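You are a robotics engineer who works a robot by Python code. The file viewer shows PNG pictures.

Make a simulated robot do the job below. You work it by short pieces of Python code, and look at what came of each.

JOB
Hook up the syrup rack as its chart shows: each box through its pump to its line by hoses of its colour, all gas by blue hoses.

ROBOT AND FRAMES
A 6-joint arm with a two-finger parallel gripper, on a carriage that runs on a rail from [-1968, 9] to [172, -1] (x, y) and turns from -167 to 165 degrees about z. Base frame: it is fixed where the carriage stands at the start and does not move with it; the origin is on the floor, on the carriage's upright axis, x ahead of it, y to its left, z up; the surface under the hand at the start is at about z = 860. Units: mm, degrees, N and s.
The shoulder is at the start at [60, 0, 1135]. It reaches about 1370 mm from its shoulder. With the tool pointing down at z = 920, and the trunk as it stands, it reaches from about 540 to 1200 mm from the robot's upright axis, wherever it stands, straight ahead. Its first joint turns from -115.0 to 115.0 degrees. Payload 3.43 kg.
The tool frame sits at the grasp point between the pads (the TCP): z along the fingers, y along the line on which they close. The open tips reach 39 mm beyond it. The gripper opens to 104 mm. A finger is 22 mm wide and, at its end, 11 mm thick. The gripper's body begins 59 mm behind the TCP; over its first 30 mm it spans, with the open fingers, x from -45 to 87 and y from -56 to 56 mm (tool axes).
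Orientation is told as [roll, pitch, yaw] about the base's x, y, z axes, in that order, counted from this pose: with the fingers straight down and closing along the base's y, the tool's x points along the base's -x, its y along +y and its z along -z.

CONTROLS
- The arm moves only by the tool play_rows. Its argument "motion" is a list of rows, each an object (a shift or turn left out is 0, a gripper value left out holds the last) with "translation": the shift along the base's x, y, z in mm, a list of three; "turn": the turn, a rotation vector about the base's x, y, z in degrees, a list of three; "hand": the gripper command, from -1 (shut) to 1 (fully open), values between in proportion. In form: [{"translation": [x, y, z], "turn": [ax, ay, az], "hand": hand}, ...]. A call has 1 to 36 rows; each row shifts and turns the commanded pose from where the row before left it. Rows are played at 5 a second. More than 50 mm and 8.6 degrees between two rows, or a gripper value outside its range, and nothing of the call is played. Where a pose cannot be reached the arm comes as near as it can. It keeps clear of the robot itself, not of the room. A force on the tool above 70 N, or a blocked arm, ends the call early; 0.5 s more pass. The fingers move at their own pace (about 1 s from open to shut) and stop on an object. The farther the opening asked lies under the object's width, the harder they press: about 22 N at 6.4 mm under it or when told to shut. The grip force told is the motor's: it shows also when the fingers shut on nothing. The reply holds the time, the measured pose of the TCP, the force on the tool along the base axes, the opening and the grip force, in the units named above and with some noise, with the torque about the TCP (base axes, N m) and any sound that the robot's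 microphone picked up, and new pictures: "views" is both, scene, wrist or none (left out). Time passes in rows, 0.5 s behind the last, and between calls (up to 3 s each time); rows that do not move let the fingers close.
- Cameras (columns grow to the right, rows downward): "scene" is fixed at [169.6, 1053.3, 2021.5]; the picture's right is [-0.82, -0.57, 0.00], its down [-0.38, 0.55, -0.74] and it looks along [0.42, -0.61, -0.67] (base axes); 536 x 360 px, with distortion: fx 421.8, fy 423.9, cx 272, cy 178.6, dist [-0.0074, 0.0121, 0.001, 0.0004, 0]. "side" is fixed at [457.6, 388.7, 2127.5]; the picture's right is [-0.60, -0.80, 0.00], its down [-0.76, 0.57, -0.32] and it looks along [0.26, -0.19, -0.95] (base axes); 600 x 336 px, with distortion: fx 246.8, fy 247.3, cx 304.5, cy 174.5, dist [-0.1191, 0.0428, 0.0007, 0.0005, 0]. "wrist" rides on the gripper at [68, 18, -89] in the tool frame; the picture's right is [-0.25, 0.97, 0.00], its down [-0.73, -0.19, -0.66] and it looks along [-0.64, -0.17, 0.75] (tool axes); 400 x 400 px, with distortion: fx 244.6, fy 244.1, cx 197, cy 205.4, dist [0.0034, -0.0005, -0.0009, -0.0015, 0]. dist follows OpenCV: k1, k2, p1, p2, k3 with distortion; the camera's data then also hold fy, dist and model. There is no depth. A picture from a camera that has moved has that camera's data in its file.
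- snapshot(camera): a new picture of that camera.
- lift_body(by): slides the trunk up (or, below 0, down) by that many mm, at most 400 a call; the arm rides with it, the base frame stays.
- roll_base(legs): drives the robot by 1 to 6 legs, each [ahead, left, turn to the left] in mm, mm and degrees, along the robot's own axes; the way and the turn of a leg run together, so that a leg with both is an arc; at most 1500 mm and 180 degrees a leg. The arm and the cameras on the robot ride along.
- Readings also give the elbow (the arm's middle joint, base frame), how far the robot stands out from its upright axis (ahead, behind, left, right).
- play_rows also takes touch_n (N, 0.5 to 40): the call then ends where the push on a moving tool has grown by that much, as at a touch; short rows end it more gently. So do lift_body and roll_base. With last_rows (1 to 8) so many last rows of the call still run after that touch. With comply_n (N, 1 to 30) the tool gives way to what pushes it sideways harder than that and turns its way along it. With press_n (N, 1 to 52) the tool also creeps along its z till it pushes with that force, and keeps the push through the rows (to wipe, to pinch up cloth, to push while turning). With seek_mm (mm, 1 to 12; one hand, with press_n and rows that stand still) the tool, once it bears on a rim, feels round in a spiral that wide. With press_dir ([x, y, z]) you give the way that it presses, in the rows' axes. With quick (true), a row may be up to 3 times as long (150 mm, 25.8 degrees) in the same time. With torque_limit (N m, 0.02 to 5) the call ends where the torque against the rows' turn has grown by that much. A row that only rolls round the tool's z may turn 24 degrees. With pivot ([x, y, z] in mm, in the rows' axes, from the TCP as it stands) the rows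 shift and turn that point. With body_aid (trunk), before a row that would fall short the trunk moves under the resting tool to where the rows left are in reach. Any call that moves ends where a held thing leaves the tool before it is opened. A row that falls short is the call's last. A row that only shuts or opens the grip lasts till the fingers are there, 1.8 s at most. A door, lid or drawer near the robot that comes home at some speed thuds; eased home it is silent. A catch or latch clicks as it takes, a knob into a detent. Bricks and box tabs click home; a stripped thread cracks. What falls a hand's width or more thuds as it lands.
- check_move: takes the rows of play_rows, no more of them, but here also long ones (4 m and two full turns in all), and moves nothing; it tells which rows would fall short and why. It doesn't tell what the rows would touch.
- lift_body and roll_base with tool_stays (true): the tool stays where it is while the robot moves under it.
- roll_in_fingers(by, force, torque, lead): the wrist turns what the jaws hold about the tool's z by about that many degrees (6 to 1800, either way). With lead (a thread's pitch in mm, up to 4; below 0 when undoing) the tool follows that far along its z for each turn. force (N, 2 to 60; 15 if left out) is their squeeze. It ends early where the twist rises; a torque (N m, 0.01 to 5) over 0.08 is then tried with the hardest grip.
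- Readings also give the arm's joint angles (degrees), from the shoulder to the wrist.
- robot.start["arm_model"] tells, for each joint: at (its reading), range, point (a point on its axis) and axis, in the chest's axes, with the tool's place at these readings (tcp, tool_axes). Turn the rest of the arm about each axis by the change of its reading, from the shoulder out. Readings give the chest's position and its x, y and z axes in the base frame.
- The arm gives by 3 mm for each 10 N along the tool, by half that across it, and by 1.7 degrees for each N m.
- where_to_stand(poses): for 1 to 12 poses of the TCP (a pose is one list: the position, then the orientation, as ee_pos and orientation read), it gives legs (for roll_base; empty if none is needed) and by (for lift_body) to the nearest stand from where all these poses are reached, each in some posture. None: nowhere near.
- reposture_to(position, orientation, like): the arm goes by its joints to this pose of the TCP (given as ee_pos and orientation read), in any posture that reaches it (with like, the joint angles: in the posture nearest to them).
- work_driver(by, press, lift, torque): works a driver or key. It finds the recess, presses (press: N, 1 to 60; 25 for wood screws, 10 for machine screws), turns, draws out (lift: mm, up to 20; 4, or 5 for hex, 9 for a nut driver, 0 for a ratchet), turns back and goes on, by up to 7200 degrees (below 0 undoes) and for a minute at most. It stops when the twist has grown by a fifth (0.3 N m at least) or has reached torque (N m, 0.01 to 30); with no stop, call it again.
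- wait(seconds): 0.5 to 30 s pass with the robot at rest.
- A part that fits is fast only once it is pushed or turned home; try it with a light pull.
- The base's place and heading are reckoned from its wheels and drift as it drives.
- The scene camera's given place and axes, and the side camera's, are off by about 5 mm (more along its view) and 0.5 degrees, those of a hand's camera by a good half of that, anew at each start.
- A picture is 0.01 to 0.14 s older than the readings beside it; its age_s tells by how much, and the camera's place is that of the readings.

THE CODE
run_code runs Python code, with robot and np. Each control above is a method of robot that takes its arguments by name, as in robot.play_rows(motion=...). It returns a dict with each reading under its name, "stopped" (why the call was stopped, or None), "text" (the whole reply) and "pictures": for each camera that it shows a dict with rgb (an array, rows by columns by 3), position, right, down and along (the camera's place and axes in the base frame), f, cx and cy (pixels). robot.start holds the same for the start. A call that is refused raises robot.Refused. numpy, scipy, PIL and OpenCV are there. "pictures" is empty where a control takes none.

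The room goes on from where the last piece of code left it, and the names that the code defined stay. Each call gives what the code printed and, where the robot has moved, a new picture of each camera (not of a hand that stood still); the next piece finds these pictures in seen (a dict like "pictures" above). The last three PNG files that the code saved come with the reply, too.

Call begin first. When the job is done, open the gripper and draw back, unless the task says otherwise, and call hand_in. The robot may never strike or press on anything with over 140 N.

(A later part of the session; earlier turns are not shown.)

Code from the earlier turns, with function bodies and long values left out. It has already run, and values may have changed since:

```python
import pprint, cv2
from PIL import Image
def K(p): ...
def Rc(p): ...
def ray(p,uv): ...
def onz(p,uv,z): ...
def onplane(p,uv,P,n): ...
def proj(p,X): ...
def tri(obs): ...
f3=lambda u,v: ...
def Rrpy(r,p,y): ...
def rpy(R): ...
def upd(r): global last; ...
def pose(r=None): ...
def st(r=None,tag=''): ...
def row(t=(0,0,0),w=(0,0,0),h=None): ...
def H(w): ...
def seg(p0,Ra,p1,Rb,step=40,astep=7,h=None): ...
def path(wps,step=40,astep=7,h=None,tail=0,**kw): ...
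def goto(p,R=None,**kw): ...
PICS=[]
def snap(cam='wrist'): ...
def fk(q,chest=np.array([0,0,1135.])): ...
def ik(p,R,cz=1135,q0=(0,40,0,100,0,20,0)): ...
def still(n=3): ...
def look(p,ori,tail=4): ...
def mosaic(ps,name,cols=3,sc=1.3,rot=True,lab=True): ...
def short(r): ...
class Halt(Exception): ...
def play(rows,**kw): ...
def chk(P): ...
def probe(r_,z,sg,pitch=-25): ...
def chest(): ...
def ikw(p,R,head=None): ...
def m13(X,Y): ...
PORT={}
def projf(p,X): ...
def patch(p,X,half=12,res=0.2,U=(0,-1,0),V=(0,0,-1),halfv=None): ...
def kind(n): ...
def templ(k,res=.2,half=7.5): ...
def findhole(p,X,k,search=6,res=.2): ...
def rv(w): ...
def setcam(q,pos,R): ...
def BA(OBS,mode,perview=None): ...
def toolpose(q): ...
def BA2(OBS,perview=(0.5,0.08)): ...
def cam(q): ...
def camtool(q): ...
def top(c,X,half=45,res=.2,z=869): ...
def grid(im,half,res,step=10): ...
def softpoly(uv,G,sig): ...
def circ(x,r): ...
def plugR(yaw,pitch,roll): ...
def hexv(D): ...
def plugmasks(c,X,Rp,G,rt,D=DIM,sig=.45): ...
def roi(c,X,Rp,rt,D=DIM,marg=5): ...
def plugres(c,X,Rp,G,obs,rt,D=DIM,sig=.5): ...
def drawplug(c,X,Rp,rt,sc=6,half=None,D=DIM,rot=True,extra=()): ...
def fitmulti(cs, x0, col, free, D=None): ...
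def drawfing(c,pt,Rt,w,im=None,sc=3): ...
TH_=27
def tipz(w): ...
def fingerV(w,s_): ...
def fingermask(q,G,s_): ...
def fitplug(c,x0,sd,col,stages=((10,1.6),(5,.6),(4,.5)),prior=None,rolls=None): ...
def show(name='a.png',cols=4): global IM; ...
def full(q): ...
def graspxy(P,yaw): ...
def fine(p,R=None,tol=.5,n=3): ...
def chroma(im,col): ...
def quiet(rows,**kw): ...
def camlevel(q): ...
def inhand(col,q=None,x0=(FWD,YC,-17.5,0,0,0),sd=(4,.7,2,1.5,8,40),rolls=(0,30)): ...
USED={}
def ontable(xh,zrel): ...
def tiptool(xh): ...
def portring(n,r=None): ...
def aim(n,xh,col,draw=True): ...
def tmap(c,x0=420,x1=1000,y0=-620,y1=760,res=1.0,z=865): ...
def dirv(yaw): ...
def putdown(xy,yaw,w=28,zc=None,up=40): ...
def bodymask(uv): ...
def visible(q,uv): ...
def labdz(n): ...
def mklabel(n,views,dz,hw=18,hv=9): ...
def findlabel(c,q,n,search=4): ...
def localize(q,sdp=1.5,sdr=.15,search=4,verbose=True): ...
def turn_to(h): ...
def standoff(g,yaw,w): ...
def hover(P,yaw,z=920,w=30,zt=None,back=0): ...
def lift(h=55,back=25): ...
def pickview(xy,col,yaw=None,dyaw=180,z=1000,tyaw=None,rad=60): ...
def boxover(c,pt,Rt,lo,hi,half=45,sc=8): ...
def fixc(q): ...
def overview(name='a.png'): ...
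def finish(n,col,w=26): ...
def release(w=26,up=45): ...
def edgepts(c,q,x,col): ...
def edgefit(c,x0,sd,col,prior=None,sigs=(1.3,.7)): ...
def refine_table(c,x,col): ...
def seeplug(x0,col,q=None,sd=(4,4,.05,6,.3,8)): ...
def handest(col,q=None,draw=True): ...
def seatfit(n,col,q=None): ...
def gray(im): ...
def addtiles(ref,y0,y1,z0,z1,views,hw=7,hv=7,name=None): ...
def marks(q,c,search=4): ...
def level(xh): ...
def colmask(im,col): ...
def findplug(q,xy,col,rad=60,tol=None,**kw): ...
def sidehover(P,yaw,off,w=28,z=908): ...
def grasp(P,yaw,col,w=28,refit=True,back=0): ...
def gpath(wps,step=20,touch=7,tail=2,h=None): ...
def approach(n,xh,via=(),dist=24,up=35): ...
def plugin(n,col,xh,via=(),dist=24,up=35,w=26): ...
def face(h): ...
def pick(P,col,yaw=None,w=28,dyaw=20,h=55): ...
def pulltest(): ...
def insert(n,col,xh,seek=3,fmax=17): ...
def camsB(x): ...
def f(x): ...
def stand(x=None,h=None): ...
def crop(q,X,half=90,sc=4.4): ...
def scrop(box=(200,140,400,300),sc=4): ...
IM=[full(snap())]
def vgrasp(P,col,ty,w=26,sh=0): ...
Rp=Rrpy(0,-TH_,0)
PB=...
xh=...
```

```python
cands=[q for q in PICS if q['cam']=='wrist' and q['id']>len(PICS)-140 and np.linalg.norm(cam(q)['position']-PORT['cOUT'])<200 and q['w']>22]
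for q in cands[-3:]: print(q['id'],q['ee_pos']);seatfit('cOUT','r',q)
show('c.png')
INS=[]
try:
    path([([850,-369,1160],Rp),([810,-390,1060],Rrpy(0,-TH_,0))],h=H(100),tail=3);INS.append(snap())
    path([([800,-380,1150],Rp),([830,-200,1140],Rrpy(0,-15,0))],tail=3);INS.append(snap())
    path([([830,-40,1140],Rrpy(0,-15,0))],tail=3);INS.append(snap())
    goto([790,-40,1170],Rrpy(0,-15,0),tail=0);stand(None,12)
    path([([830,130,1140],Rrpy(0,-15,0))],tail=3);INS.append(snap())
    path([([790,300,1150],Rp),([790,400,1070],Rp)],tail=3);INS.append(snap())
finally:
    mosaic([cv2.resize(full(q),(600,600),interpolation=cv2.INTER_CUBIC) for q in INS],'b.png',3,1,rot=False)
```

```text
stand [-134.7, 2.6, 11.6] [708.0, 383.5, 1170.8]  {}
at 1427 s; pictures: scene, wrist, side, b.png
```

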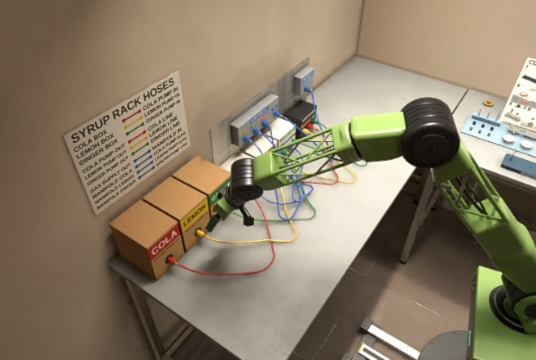

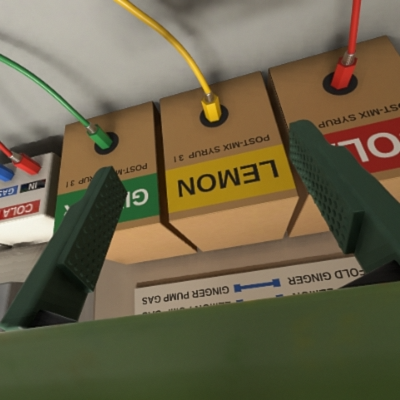

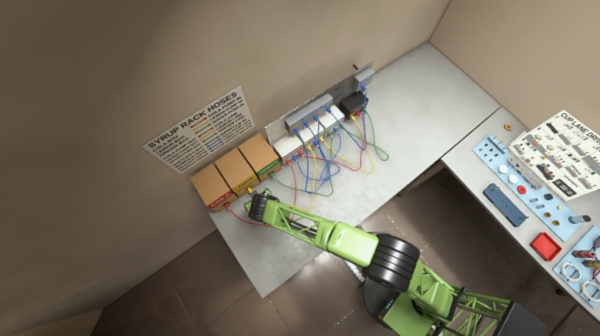

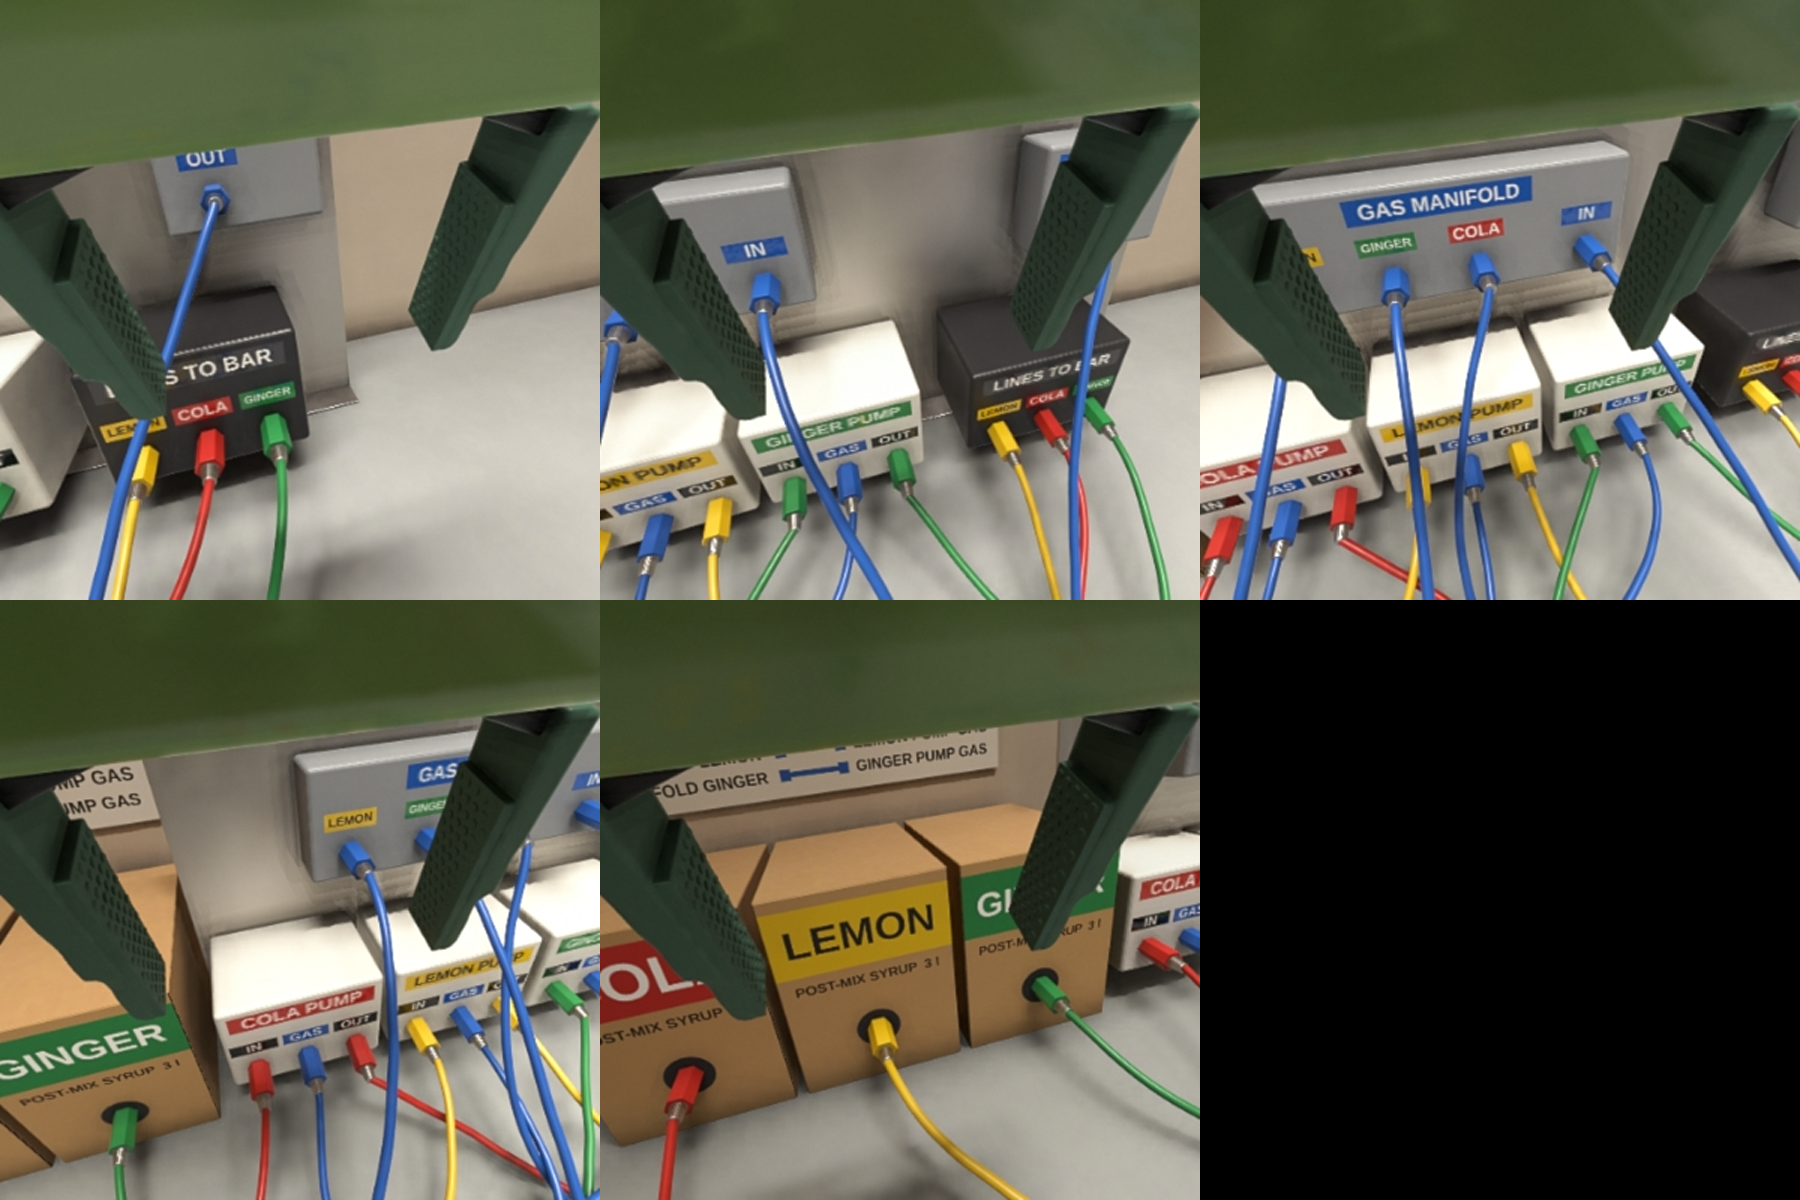

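```python
cands=[q for q in PICS[-140:] if q['cam']=='wrist' and np.linalg.norm(cam(q)['position']-PORT['cOUT'])<250 and q['w']>22 and q['ee_pos'][0]>830]
for q in cands[-3:]: print(q['id'],q['ee_pos']);seatfit('cOUT','r',q)
for i,ns in enumerate([['Lcol','Lgin'],['Llem','gOUT','gIN','lGAS','mIN'],['gGAS','lOUT','cOUT','mCol','mGin'],['cIN','cGAS','lIN','mLem','Bgin'],['Bcol','Blem']]):
    for n in ns: seatfit(n,USED[n],INS[i])
show('c.png',6)
```

```text
261 [ 839.2  162.2 1006. ]
seat cOUT gap 1.4 ang [-0.5 -1.2 53.2] 2.5 marks 9
273 [ 838.5   22.7 1008.4]
seat cOUT gap 1.4 ang [-1.4 -1.3 -6.9] 2.53 marks 11
314 [ 839.9  122.6 1009.1]
seat cOUT gap 1.3 ang [-0.7 -1.3 -4.2] 2.45 marks 10
seat Lcol gap 0.1 ang [-3.4 -0.3 60.4] 2.64 marks 3
seat Lgin gap 0.0 ang [-1.4 -0.3 60.7] 2.54 marks 3
seat Llem gap -0.3 ang [ 0.8  0.6 61.1] 3.24 marks 2
seat gOUT gap -0.8 ang [-0.1  0.1 60.2] 2.26 marks 2
seat gIN gap -0.5 ang [ 0.4 -1.1 -2.8] 2.15 marks 2
seat lGAS gap -0.1 ang [-0.9 -0.3  1.9] 2.47 marks 2
seat mIN gap 1.6 ang [-0.7 -1.  -1.8] 2.43 marks 2
seat gGAS gap -0.7 ang [-0.1  0.4  0.3] 2.64 marks 13
seat lOUT gap 0.9 ang [0.5 0.6 1.9] 2.63 marks 13
seat cOUT gap 0.1 ang [-0.8  0.  -5.4] 2.5 marks 13
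seat mCol gap 0.8 ang [ 0.2 -0.7  1.9] 2.36 marks 13
seat mGin gap 0.7 ang [-0.5 -0.5 -1.2] 2.37 marks 13
seat cIN gap 0.0 ang [-0.9  1.1  5.5] 2.2 marks 0
seat cGAS gap -0.3 ang [-0.7  1.1  6.6] 2.24 marks 0
seat lIN gap 1.0 ang [ 0.4  1.5 59.1] 2.88 marks 0
seat mLem gap 2.3 ang [-0.1 -0.7 -0.6] 2.34 marks 0
seat Bgin gap 0.3 ang [ 0.4 -1.1 57.8] 2.04 marks 0
seat Bcol gap -0.9 ang [ 0.5 -1.   3.1] 2.3 marks 0
seat Blem gap -0.9 ang [-0.5 -1.2  3.4] 2.84 marks 0
at 1427 s; pictures: none, as the robot has not moved
```

```python
for n in PORT: print(n,PORT[n])
IM=[]
for q in (PICS[314],PICS[273],PICS[261]):
    print(q['id'])
    for n in (['cIN','cGAS','cOUT'] if q['id']==314 else ['cOUT','lIN','lGAS'] if q['id']==273 else ['cIN','cOUT']): print(seatfit(n,USED[n],q)[:3]-PORT[n]+[13,0,0])
show('c.png',4)
q=PICS[273];c=localize(q)[2]
Image.fromarray(np.vstack([tmap(c,860,930,-80,130,.15,919),tmap(localize(INS[2])[2],860,930,-80,130,.15,919)])).save('b.png')
```

```text
cIN [915.6 163.2 918.8]
cGAS [915.4 121.2 918.8]
cOUT [915.3  79.2 918.8]
lIN [915.   23.2 918.8]
lGAS [914.8 -18.8 918.8]
lOUT [914.8 -60.8 918.8]
gIN [ 914.5 -116.9  918.9]
gGAS [ 914.3 -158.9  918.9]
gOUT [ 914.2 -200.9  918.9]
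Llem [ 913.8 -289.9  918.9]
Lcol [ 913.7 -333.9  918.9]
Lgin [ 913.7 -378.   918.8]
mLem [ 965.5   66.1 1073.8]
mGin [ 964.8    6.1 1073.9]
mCol [ 964.9  -53.9 1073.9]
mIN [ 964.4 -134.  1073.9]
sup [ 963.5 -369.  1073.9]
Bgin [911.1 270.3 909.7]
Blem [910.6 408.1 910.3]
Bcol [911.6 545.3 910. ]
314
seat cIN gap 0.6 ang [-0.9 -0.4 -0.5] 2.45 marks 10
[-0.6  0.3 -0. ]
seat cGAS gap 0.1 ang [ 0.1 -0.7  0.4] 2.45 marks 10
[-0.1  0.2 -0. ]
seat cOUT gap 1.3 ang [-0.7 -1.3 -4.2] 2.45 marks 10
[-1.3  0.8 -0. ]
273
seat cOUT gap 1.4 ang [-1.4 -1.3 -6.9] 2.53 marks 11
[-1.4  0.2 -0. ]
seat lIN gap -0.0 ang [-0.2  0.1 -0. ] 2.78 marks 11
[ 0.  -0.1 -0. ]
seat lGAS gap 0.8 ang [-0.9 -0.1  1.6] 2.59 marks 11
[-0.8  0.8 -0. ]
261
seat cIN gap 0.5 ang [ 0.3 -0.7  1.3] 2.5 marks 9
[-0.5  0.1 -0. ]
seat cOUT gap 1.4 ang [-0.5 -1.2 53.2] 2.5 marks 9
[-1.4  1.  -0. ]
loc . . . . . . . . . . . d [0.77, -0.09, -1.03, -0.02, -0.01, 0.02] res 0.4
loc . . . . . . . . . . . . . d [-0.32, 1.17, 0.86, 0.02, -0.02, 0.02] res 0.4
at 1427 s; pictures: c.png, b.png
```

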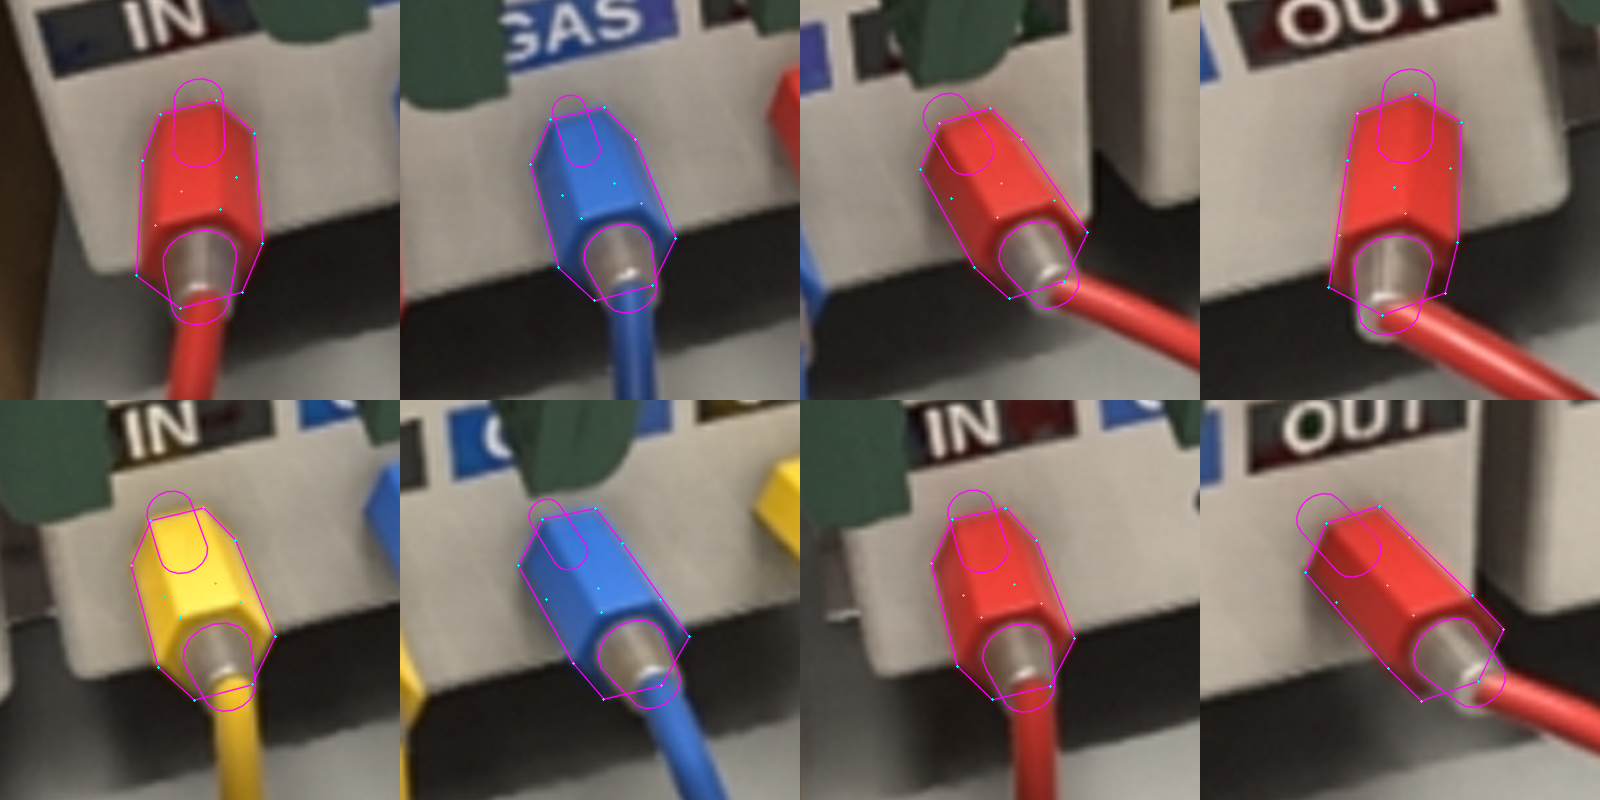

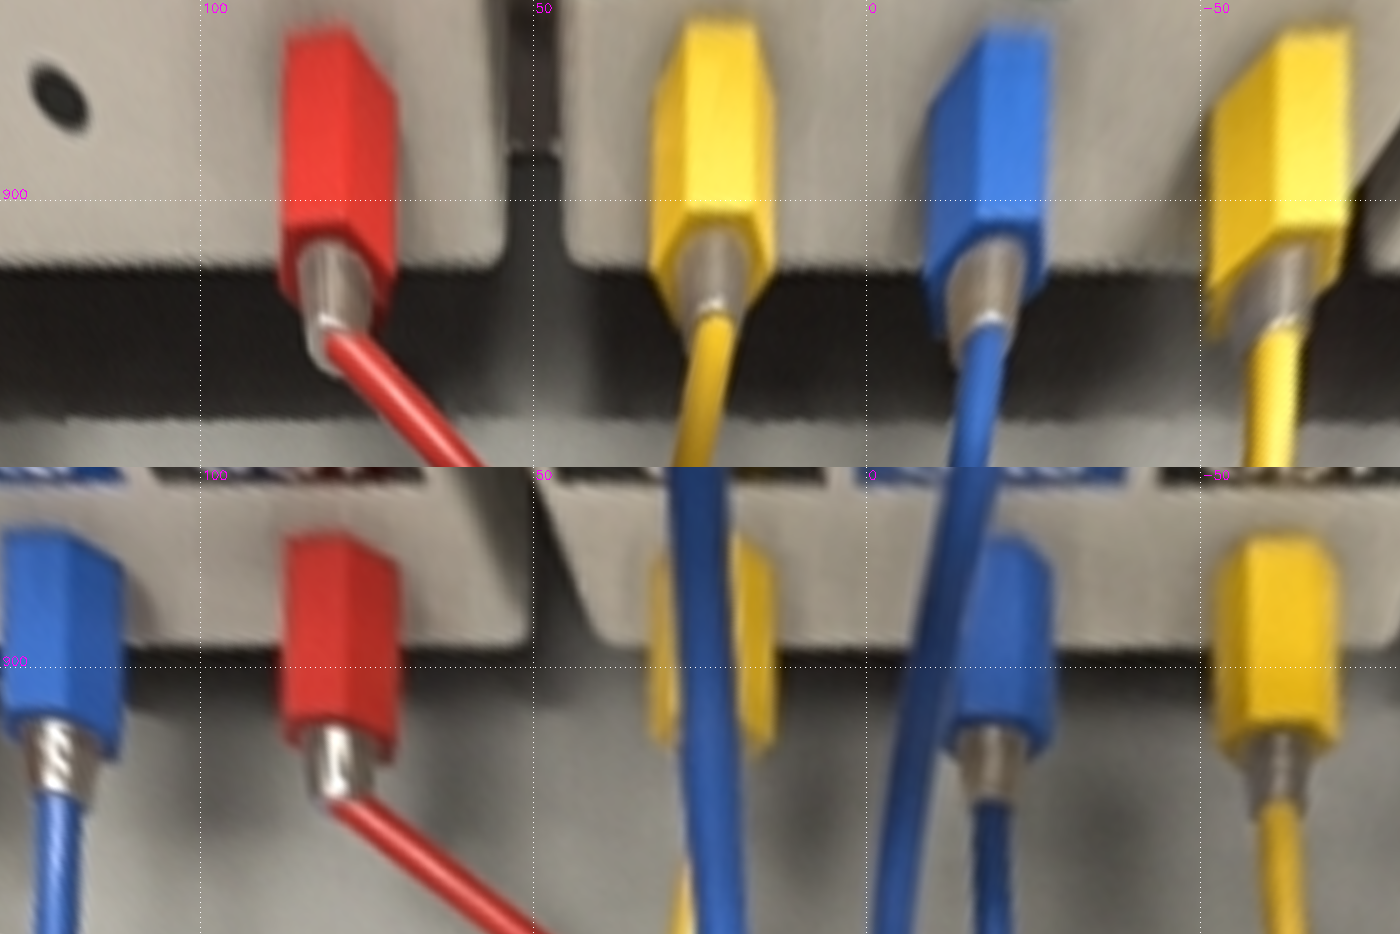

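```python
path([([720,380,1180],Rp),([560,250,1260],Rrpy(0,-15,0))],h=1,tail=3)
stand(-350,0)
r=upd(robot.wait(seconds=3));st()
Image.fromarray(scrop((100,50,400,300),4)).save('b.png');overview()
```

```text
stand [-345.6, -1.1, -0.3] [383.8, 103.1, 1259.7]  {}
 t 1435.7 pos [383.3, 103.2, 1259.6] ori [-0.4, -15.1, -11.6] F [-0.3, -0.6, 0.1] M [-0.01, -0.02, -0.02] w 104.1 0.2   []
at 1436 s; pictures: scene, wrist, side, b.png, a.png
```

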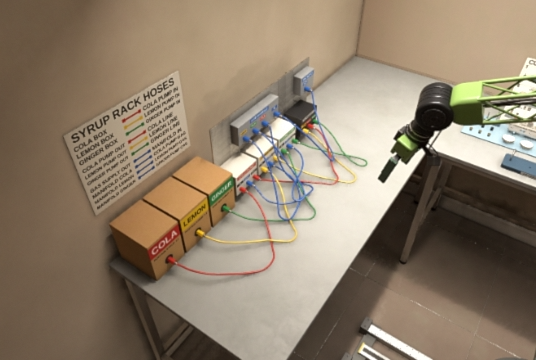

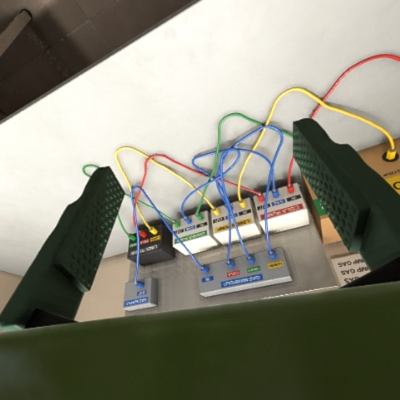

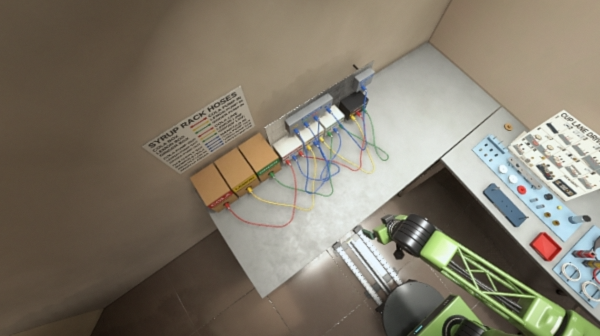

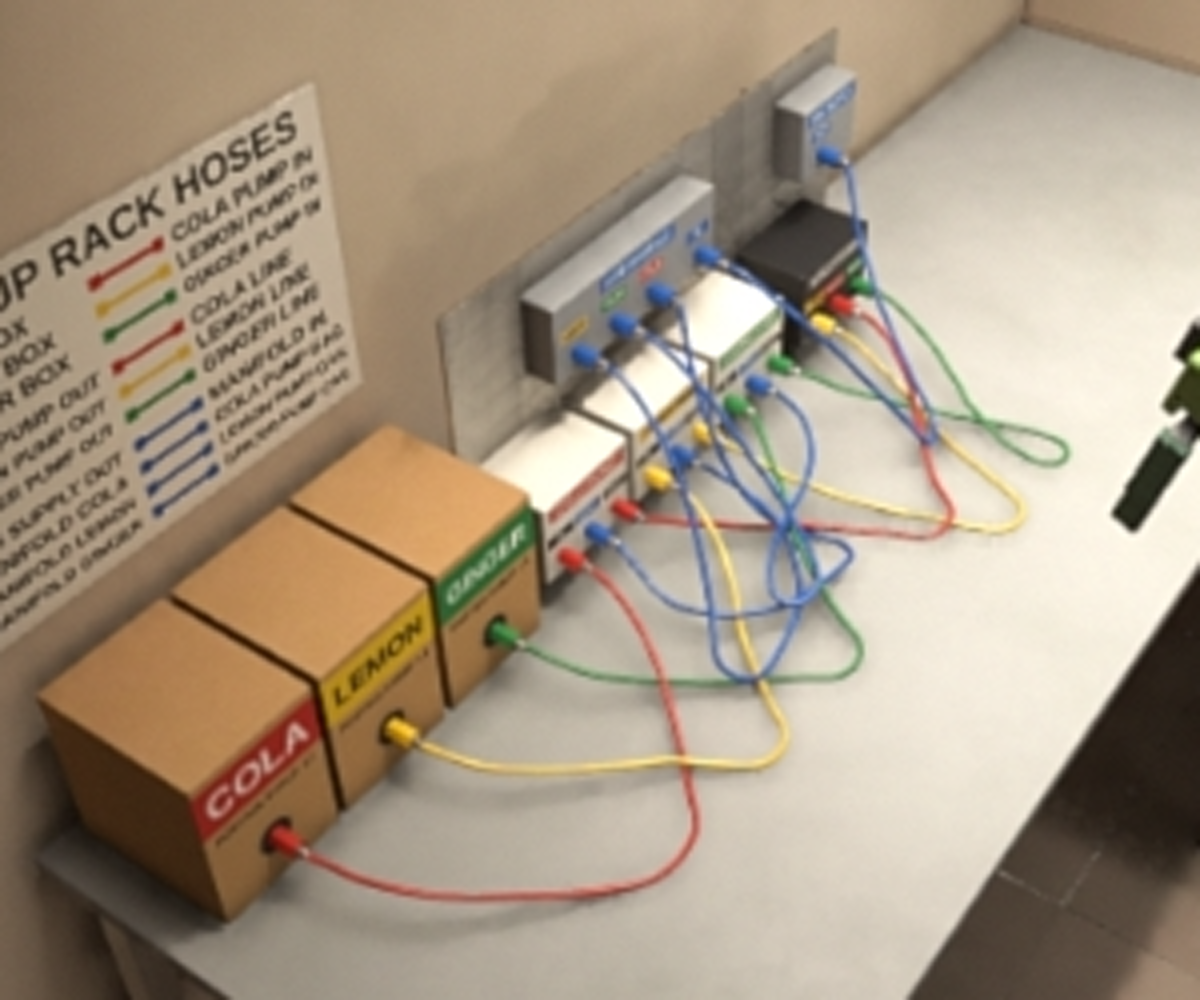

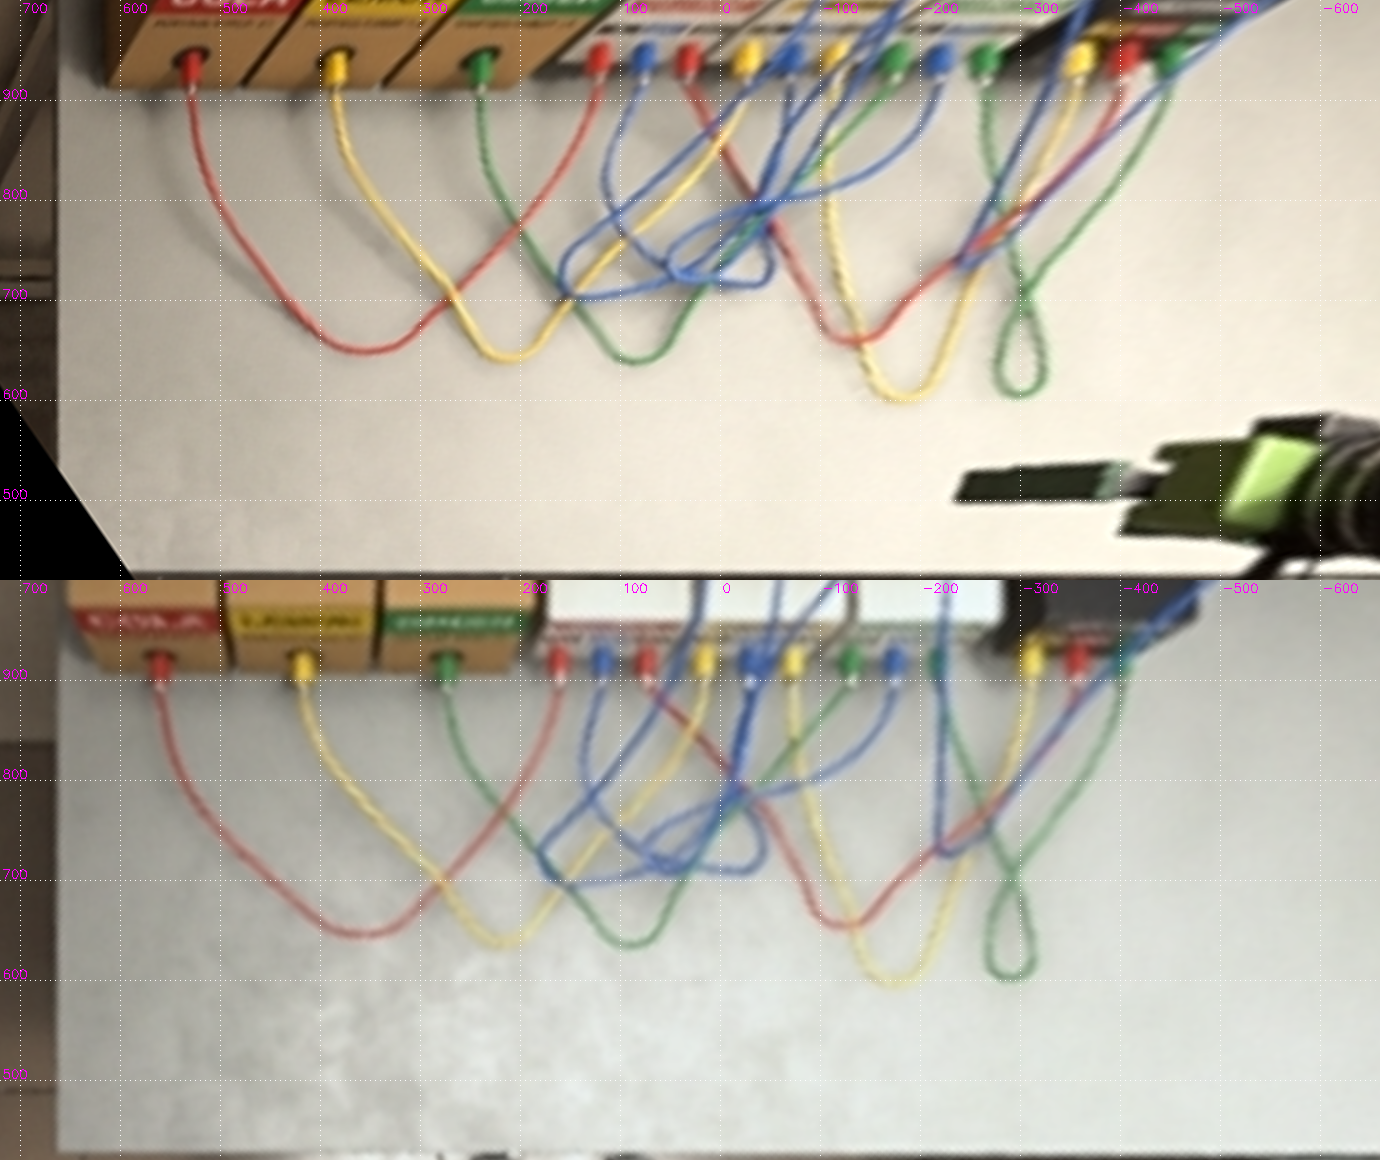

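Request:
hand_in()

```text
Handed in.
```

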